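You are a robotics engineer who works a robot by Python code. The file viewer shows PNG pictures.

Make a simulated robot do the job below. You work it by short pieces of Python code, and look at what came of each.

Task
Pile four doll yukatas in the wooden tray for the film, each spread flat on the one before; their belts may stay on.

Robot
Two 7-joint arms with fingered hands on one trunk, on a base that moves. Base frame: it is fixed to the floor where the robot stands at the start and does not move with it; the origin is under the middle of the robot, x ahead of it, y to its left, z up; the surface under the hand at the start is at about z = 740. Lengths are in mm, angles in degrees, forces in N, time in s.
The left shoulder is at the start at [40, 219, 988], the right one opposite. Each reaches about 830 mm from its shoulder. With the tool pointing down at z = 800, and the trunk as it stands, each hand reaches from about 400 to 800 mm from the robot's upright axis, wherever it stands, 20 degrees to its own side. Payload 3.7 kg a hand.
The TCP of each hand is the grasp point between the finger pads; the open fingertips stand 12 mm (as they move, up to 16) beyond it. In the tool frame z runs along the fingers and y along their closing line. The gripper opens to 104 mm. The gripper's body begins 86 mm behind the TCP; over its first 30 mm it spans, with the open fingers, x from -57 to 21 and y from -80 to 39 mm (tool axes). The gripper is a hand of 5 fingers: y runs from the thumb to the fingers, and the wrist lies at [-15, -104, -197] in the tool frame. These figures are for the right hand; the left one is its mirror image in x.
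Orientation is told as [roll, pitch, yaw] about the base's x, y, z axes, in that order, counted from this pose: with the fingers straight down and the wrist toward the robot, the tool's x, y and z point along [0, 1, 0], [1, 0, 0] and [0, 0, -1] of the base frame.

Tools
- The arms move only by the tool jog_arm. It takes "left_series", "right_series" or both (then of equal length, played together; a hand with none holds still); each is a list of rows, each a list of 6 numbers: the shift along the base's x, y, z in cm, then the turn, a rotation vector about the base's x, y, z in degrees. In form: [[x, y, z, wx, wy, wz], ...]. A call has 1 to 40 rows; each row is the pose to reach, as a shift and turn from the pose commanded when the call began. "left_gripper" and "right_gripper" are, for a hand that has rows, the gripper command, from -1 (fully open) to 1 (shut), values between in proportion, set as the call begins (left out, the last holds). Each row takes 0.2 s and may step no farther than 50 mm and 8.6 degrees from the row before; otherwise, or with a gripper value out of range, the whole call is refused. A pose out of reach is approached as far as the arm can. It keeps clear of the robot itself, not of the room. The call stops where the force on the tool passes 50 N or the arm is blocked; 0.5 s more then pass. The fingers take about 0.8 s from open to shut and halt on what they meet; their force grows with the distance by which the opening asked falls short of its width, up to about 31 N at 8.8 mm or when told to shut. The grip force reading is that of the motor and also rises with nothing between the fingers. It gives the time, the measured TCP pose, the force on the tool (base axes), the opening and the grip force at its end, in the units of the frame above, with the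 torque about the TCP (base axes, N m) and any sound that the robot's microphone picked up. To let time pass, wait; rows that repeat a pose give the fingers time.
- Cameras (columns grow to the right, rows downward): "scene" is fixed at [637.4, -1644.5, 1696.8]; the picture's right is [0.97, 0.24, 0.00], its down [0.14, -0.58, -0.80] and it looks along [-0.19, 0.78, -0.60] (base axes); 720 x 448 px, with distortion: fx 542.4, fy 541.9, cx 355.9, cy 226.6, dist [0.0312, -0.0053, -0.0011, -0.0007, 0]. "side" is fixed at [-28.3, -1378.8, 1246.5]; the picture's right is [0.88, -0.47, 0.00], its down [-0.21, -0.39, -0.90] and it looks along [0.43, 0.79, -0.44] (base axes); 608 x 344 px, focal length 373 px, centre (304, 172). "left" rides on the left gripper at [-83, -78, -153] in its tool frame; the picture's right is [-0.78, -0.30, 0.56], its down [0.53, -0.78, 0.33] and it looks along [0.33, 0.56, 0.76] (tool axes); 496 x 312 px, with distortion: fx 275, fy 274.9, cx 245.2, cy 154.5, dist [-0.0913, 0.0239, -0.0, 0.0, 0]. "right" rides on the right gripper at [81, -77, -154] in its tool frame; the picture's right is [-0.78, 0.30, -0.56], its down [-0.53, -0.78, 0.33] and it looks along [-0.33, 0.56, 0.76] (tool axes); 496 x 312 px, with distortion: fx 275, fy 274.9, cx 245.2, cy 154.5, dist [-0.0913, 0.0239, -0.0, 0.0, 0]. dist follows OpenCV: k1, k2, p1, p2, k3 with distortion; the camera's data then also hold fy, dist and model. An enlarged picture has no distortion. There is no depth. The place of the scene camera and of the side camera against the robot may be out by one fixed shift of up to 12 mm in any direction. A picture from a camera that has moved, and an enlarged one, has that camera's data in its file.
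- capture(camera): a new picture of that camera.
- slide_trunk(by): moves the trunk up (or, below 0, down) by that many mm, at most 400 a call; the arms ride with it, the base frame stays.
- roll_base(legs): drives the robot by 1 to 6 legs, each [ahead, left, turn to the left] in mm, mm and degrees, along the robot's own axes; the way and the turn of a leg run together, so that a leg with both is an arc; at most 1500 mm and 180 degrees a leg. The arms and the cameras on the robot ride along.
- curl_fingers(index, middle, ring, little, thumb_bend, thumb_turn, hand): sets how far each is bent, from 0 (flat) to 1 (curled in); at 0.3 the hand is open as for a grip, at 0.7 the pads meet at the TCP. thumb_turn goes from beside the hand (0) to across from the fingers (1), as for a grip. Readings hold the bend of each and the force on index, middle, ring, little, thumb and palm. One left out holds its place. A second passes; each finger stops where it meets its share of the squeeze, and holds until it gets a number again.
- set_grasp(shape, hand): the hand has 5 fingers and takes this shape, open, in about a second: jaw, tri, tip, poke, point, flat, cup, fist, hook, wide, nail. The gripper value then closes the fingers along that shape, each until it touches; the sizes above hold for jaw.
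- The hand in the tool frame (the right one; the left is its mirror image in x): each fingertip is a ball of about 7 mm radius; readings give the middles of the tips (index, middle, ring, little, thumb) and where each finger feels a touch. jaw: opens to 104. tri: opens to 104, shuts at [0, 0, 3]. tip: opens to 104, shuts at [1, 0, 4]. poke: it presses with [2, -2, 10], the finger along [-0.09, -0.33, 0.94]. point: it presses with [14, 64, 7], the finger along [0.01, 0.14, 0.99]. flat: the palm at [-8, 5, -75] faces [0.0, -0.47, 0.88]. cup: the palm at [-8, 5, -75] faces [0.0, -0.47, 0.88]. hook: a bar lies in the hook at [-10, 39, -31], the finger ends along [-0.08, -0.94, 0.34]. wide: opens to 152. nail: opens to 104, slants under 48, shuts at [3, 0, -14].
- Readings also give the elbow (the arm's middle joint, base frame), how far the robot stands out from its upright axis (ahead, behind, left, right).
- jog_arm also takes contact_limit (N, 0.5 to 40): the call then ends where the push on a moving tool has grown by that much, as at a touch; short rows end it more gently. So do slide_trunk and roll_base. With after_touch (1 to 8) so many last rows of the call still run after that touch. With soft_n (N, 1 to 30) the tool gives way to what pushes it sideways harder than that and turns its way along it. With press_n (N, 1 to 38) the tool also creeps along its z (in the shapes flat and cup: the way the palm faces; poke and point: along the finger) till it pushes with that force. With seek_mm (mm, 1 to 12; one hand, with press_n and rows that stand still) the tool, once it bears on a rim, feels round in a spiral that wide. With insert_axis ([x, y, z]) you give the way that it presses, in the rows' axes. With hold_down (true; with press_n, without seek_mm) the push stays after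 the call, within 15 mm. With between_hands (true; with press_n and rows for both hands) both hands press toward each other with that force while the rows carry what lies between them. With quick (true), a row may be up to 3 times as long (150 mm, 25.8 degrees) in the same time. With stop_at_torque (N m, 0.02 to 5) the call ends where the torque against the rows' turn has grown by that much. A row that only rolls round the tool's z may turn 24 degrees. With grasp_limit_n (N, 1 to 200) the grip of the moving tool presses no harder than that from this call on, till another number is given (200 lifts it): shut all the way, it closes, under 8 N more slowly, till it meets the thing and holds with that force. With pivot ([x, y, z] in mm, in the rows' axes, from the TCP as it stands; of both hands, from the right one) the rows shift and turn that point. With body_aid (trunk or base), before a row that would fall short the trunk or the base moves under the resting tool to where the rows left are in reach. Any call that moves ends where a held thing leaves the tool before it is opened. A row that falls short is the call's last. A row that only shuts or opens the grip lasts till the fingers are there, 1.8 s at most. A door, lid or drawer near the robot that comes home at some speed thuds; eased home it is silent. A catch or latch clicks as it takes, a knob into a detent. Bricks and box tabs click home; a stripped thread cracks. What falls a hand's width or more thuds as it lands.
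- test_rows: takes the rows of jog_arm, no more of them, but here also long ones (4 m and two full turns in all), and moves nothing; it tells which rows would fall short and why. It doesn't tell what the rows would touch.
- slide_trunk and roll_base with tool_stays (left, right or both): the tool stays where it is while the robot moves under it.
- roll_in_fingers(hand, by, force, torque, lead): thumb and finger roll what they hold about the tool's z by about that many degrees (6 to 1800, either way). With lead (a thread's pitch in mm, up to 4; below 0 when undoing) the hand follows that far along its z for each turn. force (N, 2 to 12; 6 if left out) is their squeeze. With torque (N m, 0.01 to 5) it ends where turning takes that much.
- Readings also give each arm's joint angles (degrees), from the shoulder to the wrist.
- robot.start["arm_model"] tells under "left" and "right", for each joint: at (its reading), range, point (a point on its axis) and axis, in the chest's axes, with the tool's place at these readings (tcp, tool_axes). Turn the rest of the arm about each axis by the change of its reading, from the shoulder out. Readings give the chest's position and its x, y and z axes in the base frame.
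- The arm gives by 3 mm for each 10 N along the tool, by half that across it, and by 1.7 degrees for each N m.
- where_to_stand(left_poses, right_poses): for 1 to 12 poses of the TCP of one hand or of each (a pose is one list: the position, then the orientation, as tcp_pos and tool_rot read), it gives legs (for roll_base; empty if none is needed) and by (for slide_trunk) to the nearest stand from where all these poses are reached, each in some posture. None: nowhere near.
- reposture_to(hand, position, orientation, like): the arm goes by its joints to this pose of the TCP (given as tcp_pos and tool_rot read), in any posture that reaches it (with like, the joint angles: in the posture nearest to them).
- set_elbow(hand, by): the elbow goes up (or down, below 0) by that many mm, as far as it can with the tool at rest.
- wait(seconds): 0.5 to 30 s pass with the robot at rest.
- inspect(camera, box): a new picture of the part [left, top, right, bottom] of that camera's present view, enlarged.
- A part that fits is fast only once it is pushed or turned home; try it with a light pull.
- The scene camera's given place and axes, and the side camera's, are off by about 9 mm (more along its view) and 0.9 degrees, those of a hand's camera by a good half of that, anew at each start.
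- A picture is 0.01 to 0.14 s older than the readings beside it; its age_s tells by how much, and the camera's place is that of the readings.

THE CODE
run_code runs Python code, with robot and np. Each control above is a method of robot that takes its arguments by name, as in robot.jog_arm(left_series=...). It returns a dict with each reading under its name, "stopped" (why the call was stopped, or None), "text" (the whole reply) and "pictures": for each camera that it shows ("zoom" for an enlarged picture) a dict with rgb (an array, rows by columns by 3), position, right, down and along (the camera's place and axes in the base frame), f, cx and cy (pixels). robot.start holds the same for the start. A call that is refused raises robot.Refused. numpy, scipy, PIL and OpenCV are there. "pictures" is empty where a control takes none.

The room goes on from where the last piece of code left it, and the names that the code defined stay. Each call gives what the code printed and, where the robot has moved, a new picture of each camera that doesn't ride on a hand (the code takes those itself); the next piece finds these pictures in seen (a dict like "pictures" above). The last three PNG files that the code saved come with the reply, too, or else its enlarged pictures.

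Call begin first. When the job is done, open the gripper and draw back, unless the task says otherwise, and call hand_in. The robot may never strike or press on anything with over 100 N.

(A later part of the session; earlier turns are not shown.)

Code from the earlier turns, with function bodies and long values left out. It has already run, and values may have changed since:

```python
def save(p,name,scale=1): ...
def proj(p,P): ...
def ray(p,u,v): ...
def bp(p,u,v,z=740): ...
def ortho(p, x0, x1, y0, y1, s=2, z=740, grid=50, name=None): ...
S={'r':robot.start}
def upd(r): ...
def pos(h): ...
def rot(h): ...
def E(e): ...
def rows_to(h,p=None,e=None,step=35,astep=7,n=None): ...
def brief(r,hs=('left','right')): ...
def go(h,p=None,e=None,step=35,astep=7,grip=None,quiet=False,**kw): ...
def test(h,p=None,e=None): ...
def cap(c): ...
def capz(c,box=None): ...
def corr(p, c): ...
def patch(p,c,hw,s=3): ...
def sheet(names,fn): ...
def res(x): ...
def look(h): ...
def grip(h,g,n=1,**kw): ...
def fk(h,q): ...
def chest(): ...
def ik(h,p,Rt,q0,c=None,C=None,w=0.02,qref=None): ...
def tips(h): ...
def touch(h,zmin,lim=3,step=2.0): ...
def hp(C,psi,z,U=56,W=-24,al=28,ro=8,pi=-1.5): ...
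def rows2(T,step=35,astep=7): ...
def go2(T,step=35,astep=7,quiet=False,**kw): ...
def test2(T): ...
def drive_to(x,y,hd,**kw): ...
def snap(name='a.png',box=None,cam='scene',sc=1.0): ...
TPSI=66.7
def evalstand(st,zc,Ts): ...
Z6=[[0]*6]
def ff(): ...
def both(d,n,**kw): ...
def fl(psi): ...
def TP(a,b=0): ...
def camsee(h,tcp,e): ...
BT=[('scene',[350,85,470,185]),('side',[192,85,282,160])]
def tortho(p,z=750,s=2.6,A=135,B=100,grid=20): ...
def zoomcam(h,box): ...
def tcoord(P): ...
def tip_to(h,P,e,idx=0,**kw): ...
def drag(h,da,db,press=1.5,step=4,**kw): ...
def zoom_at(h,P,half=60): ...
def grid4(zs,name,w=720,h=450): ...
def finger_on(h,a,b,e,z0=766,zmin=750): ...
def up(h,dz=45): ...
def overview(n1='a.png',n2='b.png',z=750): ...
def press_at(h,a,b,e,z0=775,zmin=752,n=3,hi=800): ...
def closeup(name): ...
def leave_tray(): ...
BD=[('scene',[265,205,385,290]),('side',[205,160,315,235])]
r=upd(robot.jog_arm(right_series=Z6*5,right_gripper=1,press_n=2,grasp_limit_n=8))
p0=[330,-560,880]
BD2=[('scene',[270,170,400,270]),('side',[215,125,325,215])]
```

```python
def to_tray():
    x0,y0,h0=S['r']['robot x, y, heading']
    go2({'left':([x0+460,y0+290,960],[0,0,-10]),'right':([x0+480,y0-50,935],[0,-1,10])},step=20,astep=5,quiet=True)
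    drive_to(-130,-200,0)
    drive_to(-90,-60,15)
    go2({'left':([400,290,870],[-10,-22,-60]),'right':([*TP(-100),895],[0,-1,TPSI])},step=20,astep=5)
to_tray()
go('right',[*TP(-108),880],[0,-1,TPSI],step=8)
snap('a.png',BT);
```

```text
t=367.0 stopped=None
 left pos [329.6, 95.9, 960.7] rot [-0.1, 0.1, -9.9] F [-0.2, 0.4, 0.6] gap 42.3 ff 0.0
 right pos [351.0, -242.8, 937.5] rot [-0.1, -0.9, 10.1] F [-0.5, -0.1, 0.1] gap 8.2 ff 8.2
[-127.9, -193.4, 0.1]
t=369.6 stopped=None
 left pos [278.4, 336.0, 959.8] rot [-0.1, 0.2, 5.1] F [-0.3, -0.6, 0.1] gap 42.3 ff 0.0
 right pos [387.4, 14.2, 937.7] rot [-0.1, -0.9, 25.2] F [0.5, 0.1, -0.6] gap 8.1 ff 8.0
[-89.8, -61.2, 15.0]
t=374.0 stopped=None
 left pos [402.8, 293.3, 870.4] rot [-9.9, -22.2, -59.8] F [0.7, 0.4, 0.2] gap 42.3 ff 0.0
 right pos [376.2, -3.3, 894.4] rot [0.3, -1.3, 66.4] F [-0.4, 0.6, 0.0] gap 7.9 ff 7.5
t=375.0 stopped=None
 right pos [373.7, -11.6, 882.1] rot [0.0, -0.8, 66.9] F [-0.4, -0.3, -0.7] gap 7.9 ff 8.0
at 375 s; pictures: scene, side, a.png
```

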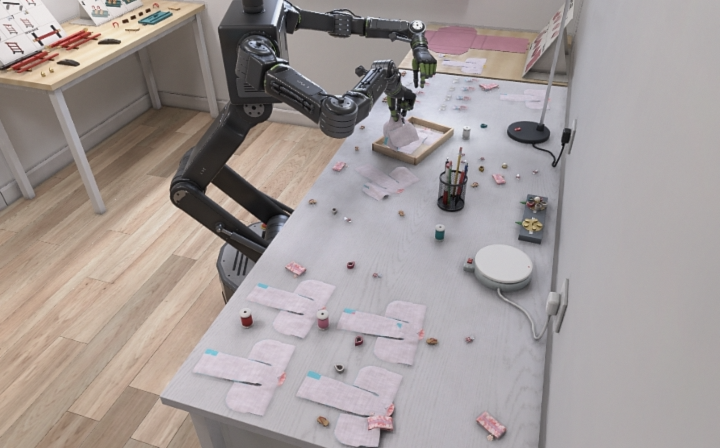

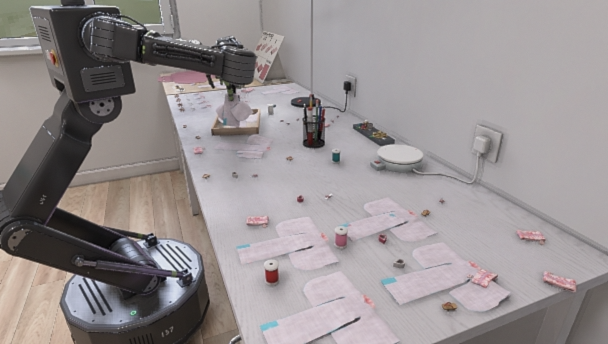

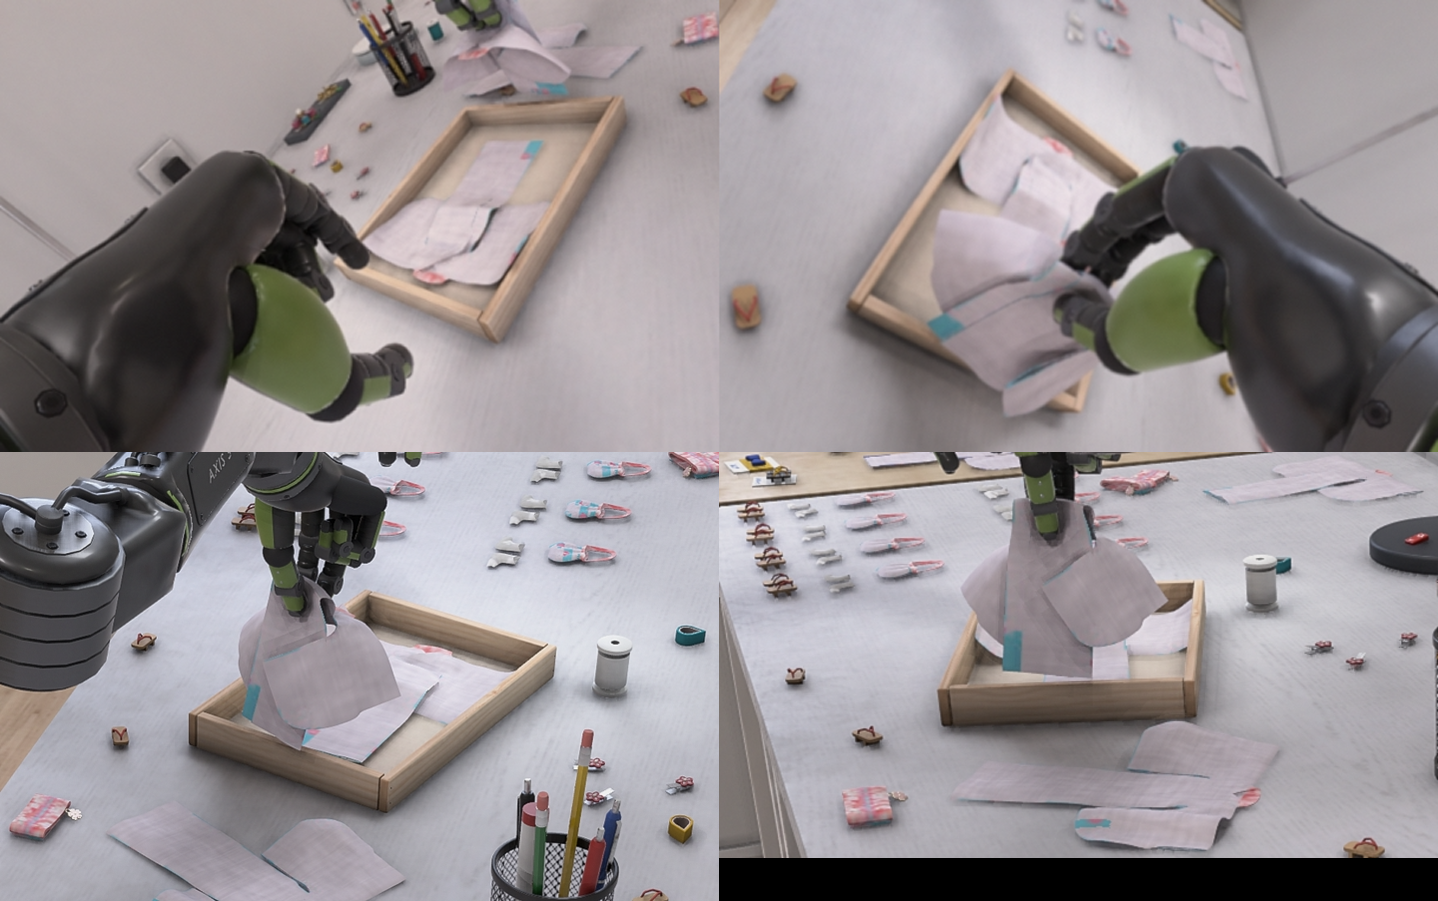

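```python
def path(h,pts,e,step=5,**kw):
    p0=pos(h); rv=(E(e)*rot(h).inv()).as_rotvec(degrees=True); P=[p0]
    for q in pts:
        q=np.array(q,float); n=max(1,int(np.ceil(np.linalg.norm(q-P[-1])/step))); s=P[-1]
        P+= [s+(q-s)*i/n for i in range(1,n+1)]
    P=P[1:]; assert len(P)<=40,len(P)
    m=len(P); rows=[[float(v) for v in np.r_[(p-p0)/10,rv*(i+1)/m]] for i,p in enumerate(P)]
    r=upd(robot.jog_arm(**{h+'_series':rows},**kw)); brief(r,(h,)); print(' tray coords',tcoord(pos(h))); return r
ET=[0,-1,TPSI]
path('right',[[*TP(-130,0),880],[*TP(-130,0),858],[*TP(-104,3),842]],ET)
snap('a.png',BT)
path('right',[[*TP(-104,4),825],[*TP(-104,-4),812]],ET,step=4)
snap('b.png',BT);
```

```text
t=379.1 stopped=None
 right pos [374.0, -7.0, 839.7] rot [-0.3, -1.1, 66.8] F [-0.1, -0.1, -0.5] gap 7.9 ff 8.2
 tray coords [-104.3    1.9  839.7]
t=380.9 stopped=None
 right pos [379.2, -8.6, 813.0] rot [0.0, -0.7, 66.8] F [-0.3, 0.3, -0.5] gap 7.9 ff 7.9
 tray coords [-103.7   -3.5  813. ]
at 381 s; pictures: scene, side, a.png, b.png
```

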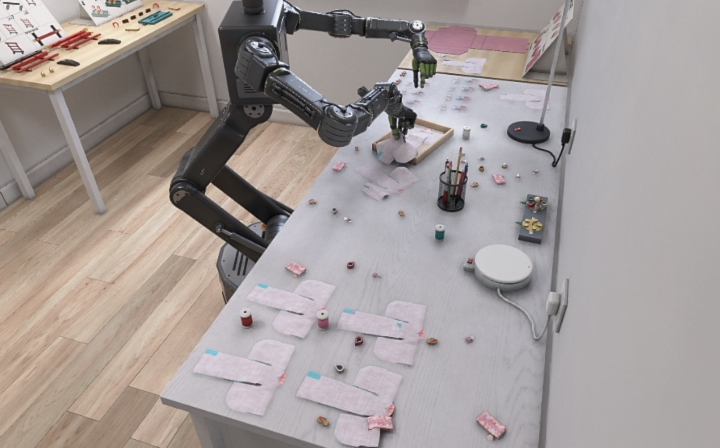

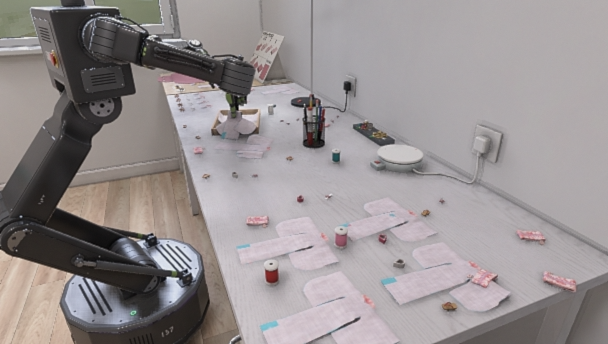

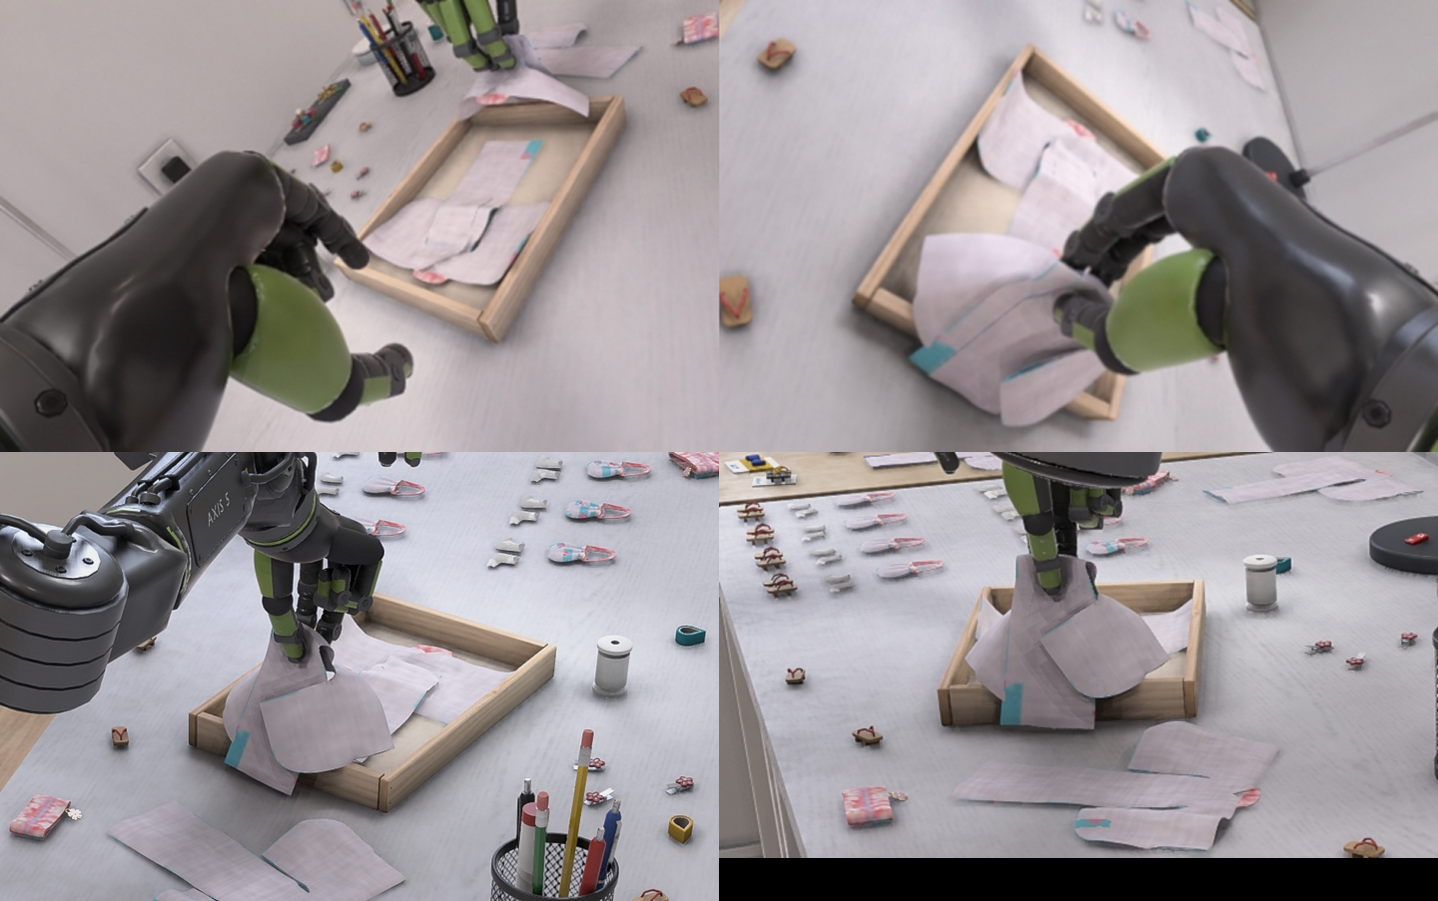

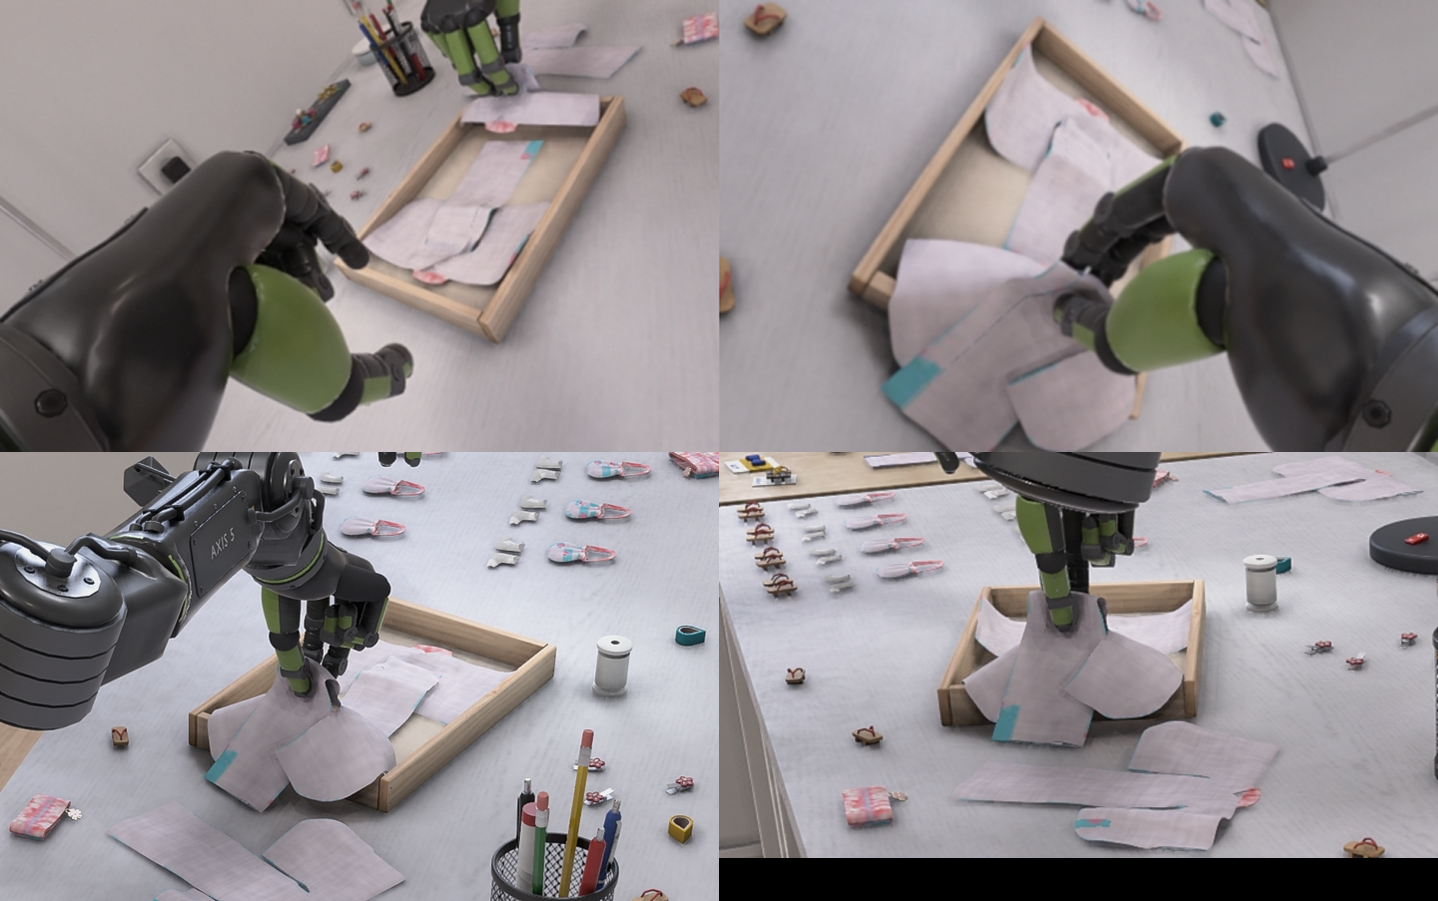

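```python
def close2(name,a=0,lh=110):
    z1=zoom_at('left',[*TP(a,0),770],lh); z2=robot.inspect(camera='right',box=[40,60,400,312])['pictures']['zoom']
    z3=robot.inspect(camera='scene',box=[365,110,465,172])['pictures']['zoom']; z4=robot.inspect(camera='side',box=[204,100,270,138])['pictures']['zoom']
    grid4([z1,z2,z3,z4],name)
close2('a.png',-100,70)
path('right',[[*TP(-102,0),803],[*TP(-85,0),798]],ET,step=4)
close2('b.png',-80,70)
```

```text
t=383.1 stopped=None
 right pos [383.0, 10.9, 797.6] rot [0.0, -1.3, 66.7] F [0.8, 0.2, 0.8] gap 7.9 ff 7.8
 tray coords [-8.430e+01  7.000e-01  7.976e+02]
at 383 s; pictures: scene, side, a.png, b.png
```

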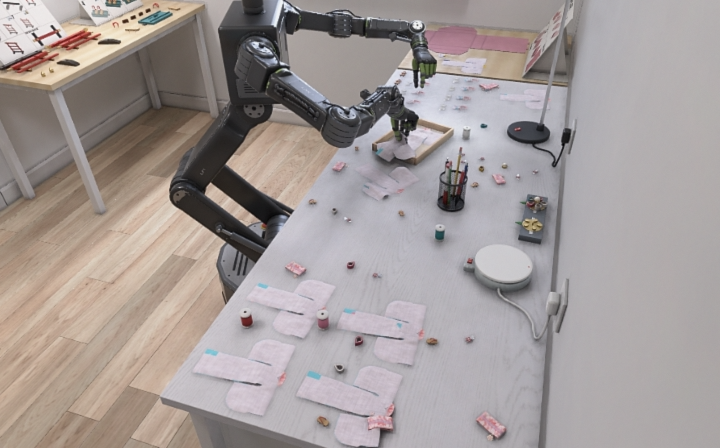

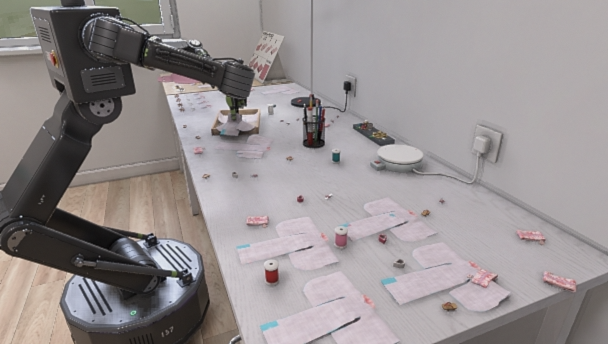

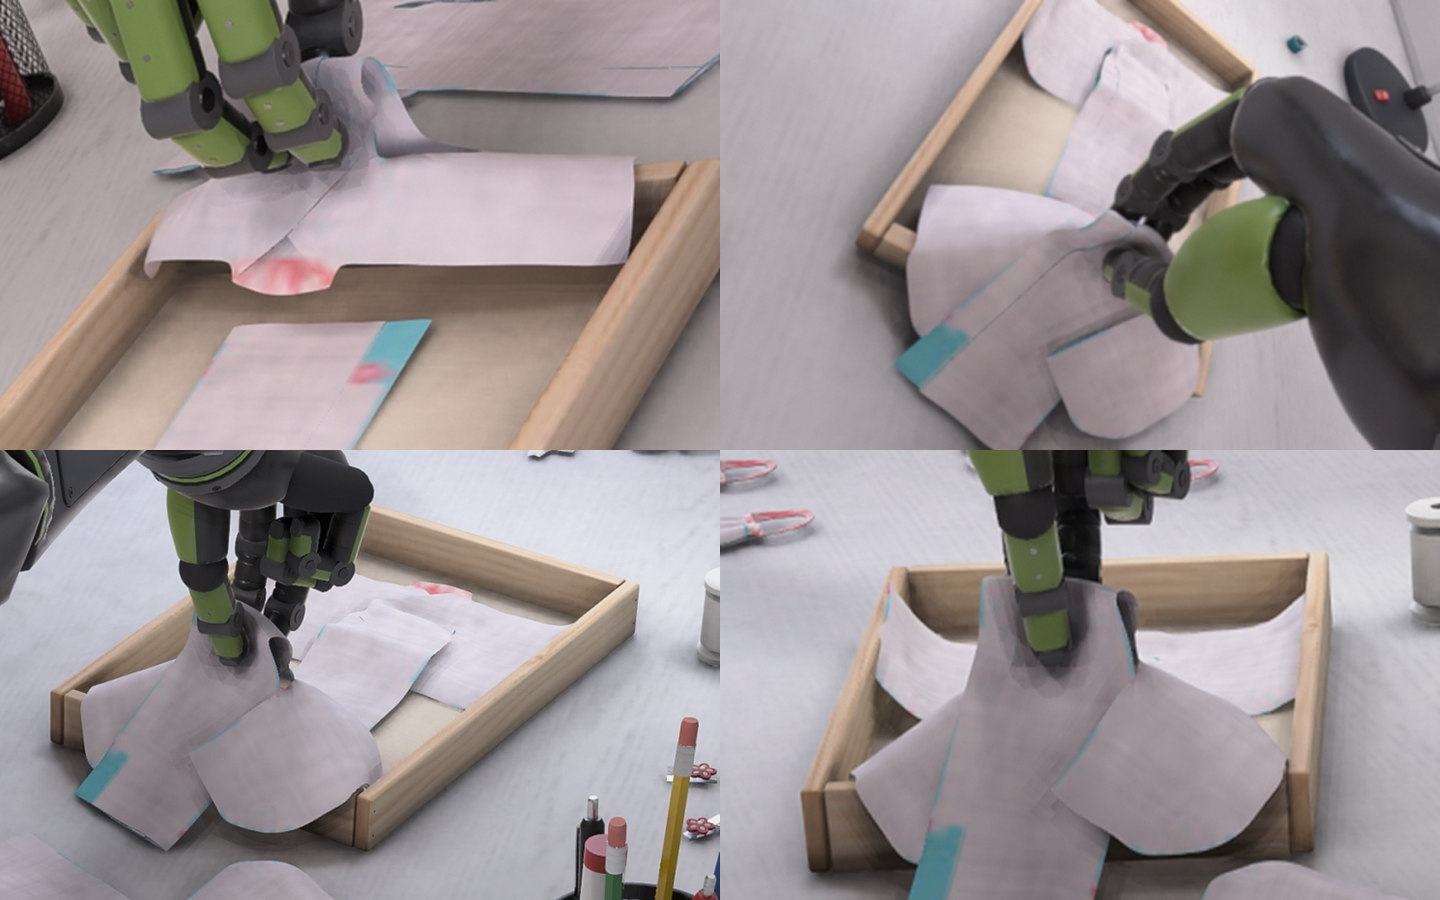

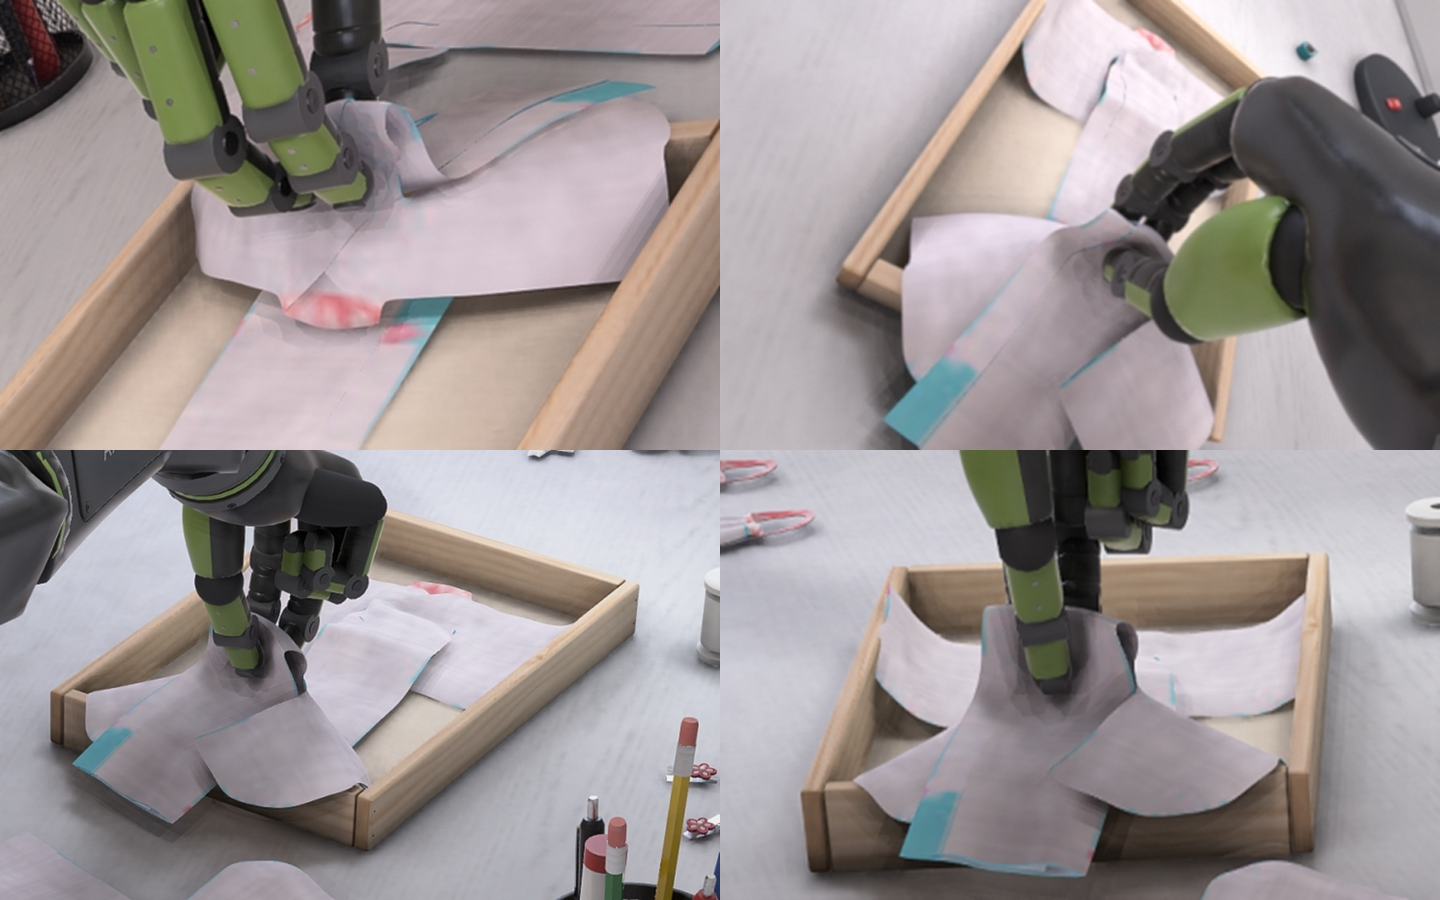

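```python
np.set_printoptions(suppress=True)
path('right',[[*TP(-100,0),815],[*TP(-124,0),815],[*TP(-130,0),797]],ET,step=4)
close2('a.png',-110,70)
path('right',[[*TP(-130,0),786]],ET,step=3,contact_limit=2)
close2('b.png',-110,70)
```

```text
t=386.8 stopped=None
 right pos [366.5, -32.7, 797.9] rot [0.5, -1.0, 66.7] F [-0.7, 0.1, 0.4] gap 7.9 ff 7.6
 tray coords [-130.8   -1.4  797.9]
t=388.2 stopped=None
 right pos [365.5, -29.6, 784.9] rot [-0.3, -0.9, 66.6] F [1.0, 0.5, 0.3] gap 7.9 ff 8.1
 tray coords [-128.4    0.8  784.9]
at 388 s; pictures: scene, side, a.png, b.png
```

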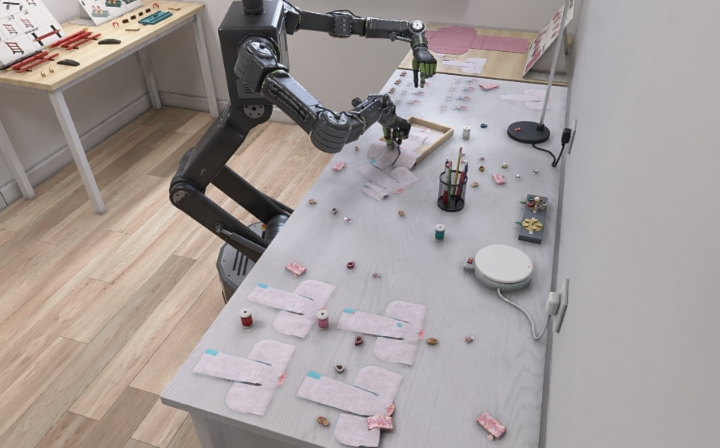

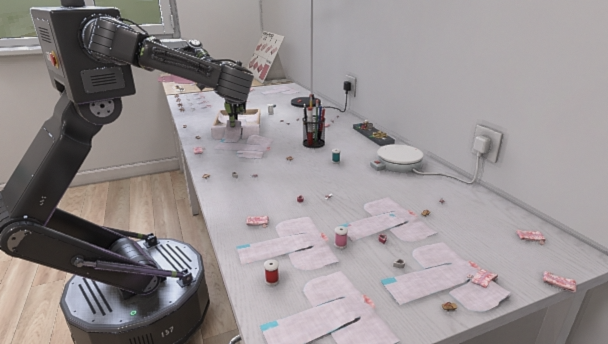

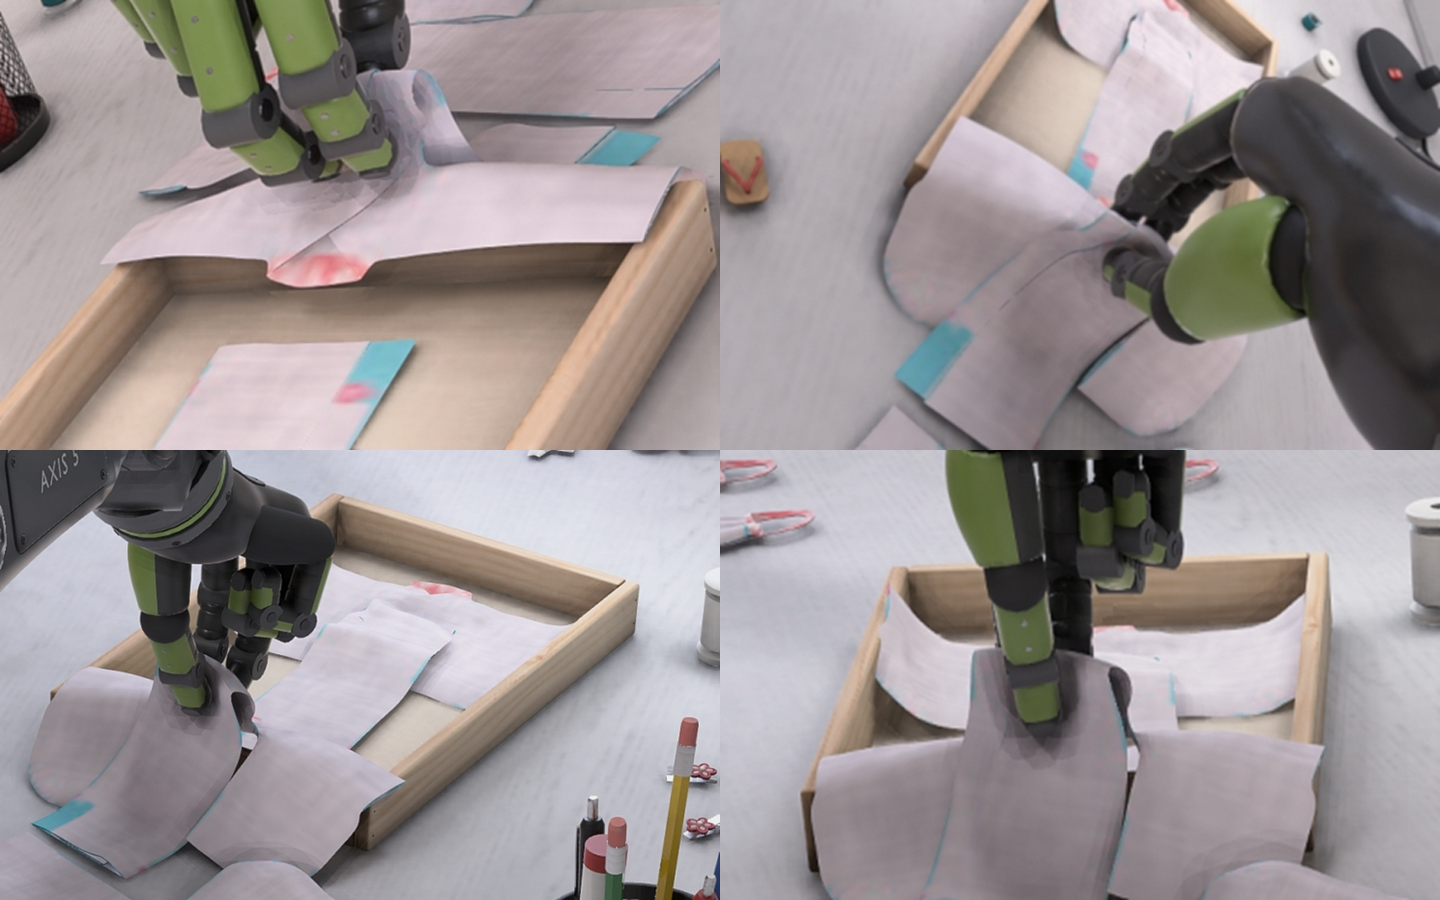

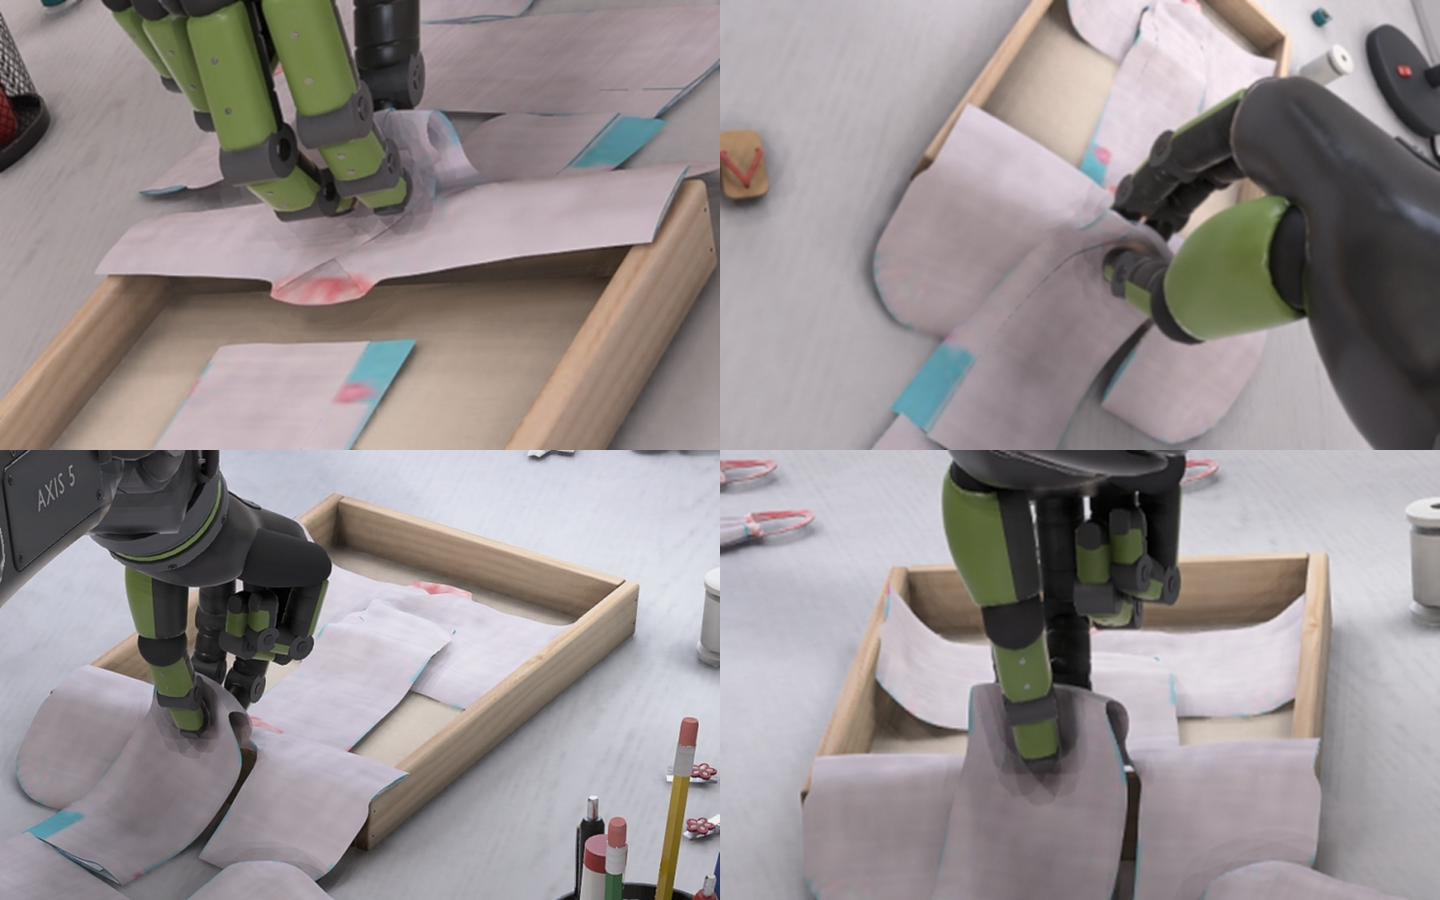

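```python
path('right',[[*TP(-105,2),785],[*TP(-90,2),781]],ET,step=4)
close2('a.png',-90,70)
path('right',[[*TP(-50,2),779]],ET,step=4)
close2('b.png',-50,80)
```

```text
t=390.8 stopped=None
 right pos [379.2, 4.6, 781.9] rot [-0.3, -0.9, 66.6] F [0.2, 0.1, -0.4] gap 7.9 ff 7.8
 tray coords [-91.6   1.7 781.9]
t=393.5 stopped=None
 right pos [395.3, 42.7, 778.4] rot [0.0, -1.1, 66.5] F [0.4, 0.7, 0.5] gap 7.9 ff 7.8
 tray coords [-50.2   2.  778.4]
at 393 s; pictures: scene, side, a.png, b.png
```

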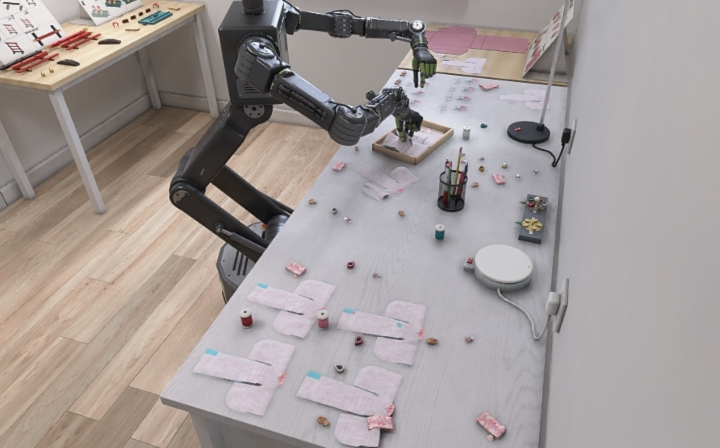

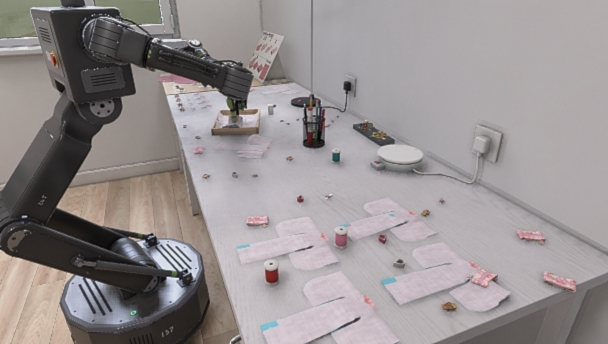

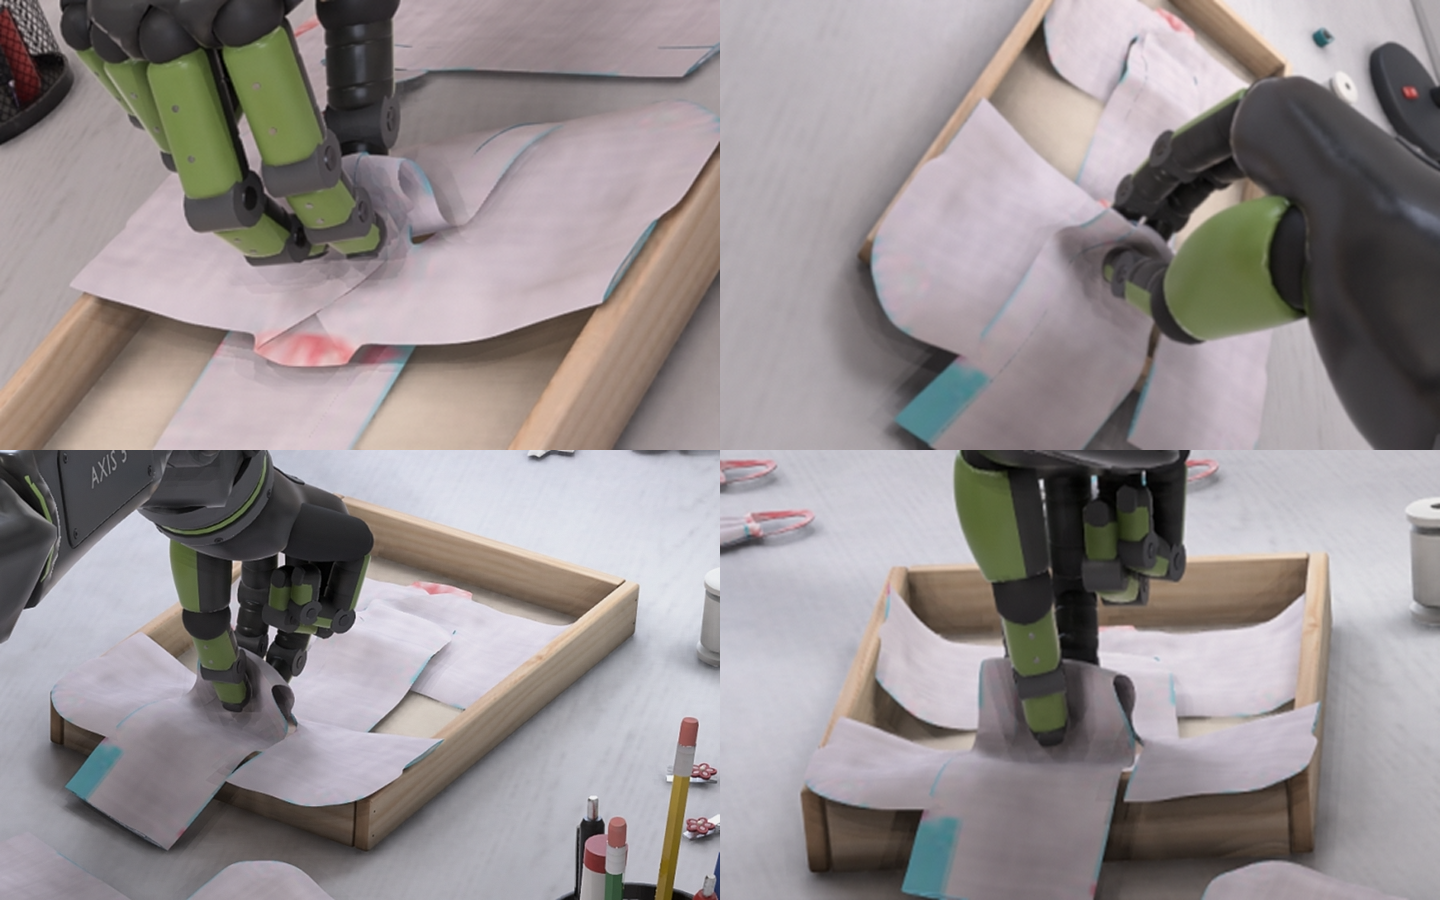

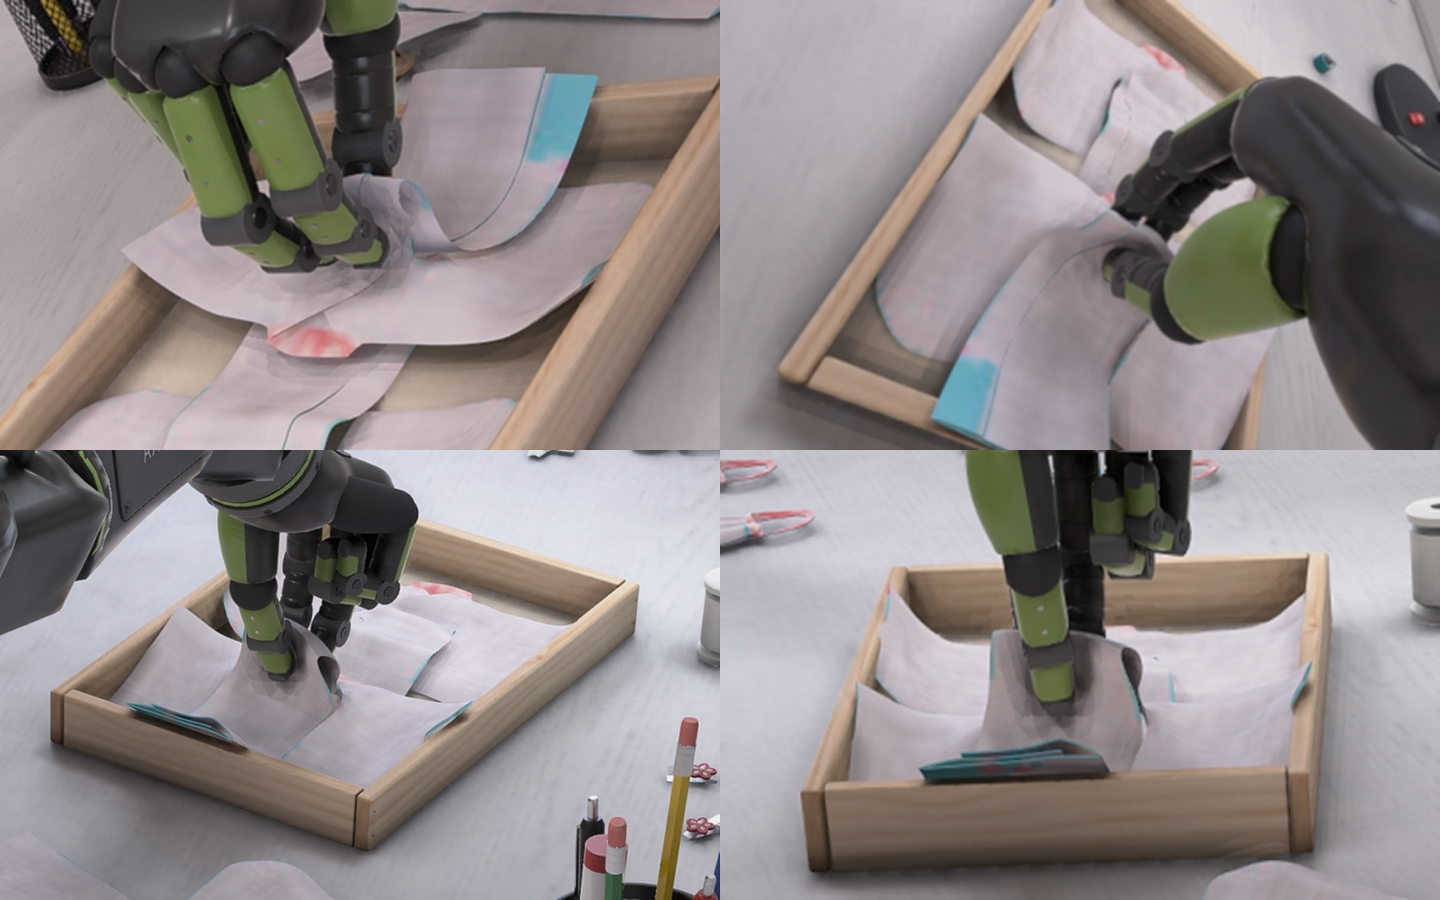

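```python
path('right',[[*TP(-35,9),776],[*TP(-15,9),776]],ET,step=3)
close2('a.png',-10,90)
```

```text
t=396.4 stopped=None
 right pos [402.5, 78.1, 775.4] rot [0.2, -1.1, 66.7] F [0.2, -1.2, -0.6] gap 7.9 ff 7.9
 tray coords [-14.8   9.4 775.4]
at 396 s; pictures: scene, side, a.png
```

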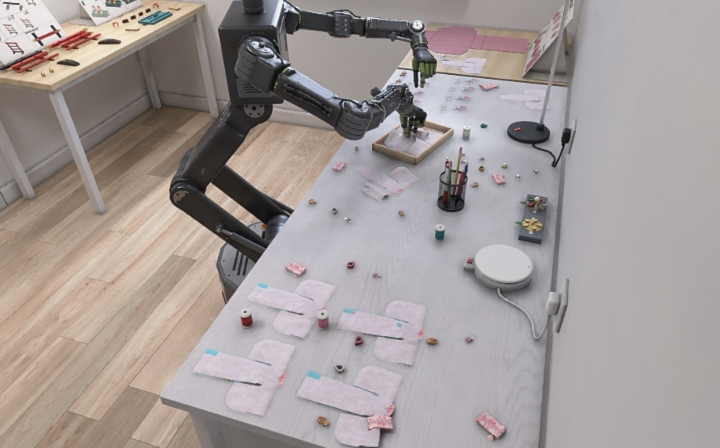

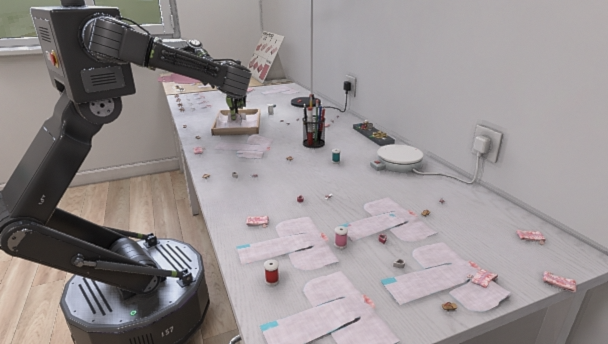

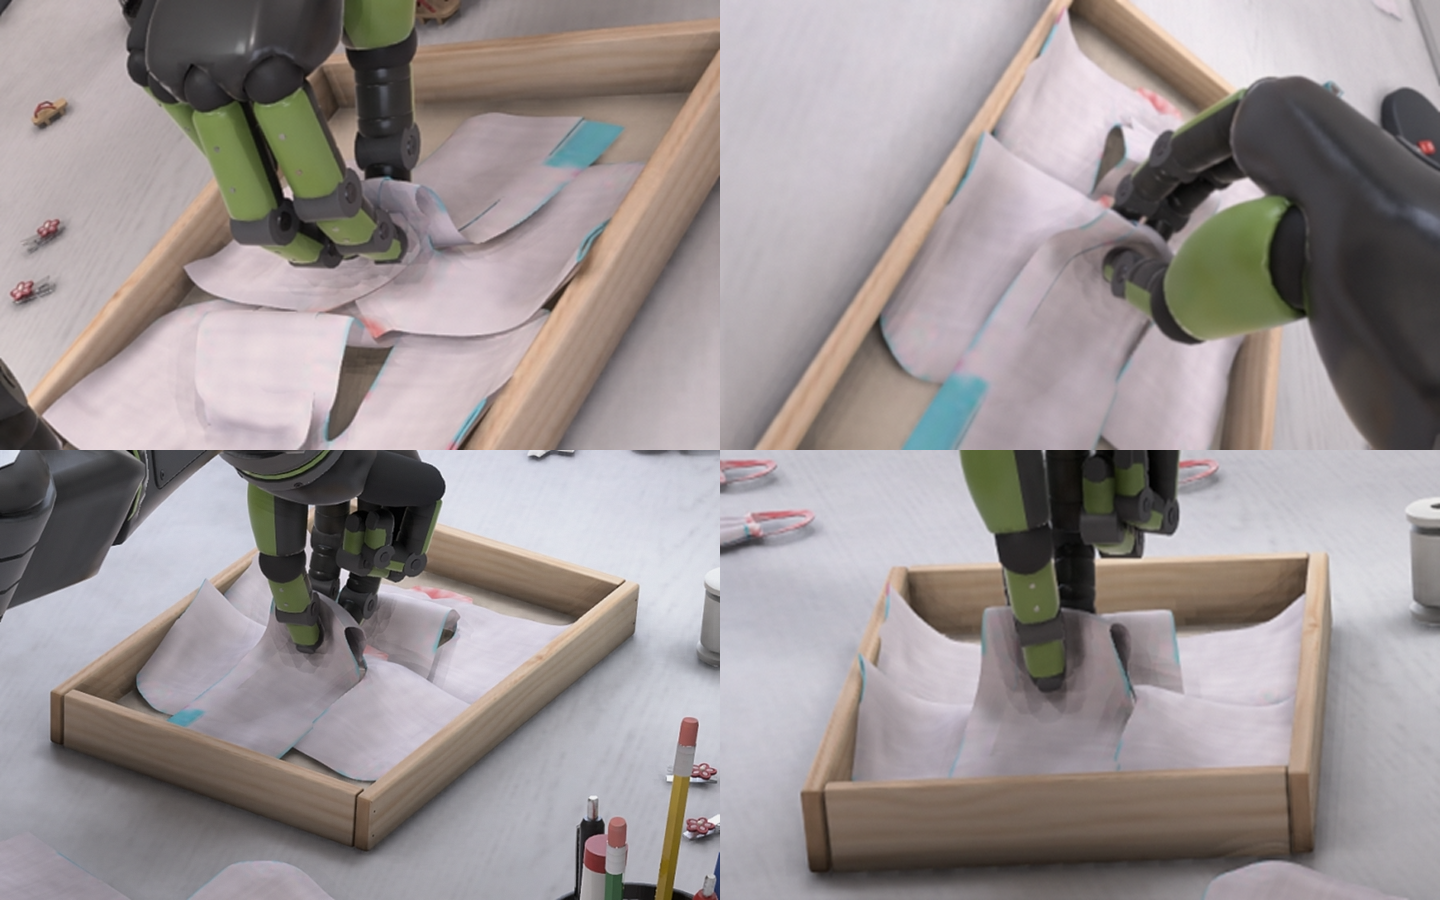

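```python
E2=[0,-14,TPSI]
path('right',[[*TP(-15,4),798]],E2,step=3)
close2('a.png',-10,90)
```

```text
t=398.3 stopped=None
 right pos [406.6, 75.2, 798.6] rot [-0.2, -13.8, 66.8] F [0.2, 0.4, 0.6] gap 7.9 ff 7.2
 tray coords [-15.9   4.5 798.6]
at 398 s; pictures: scene, side, a.png
```

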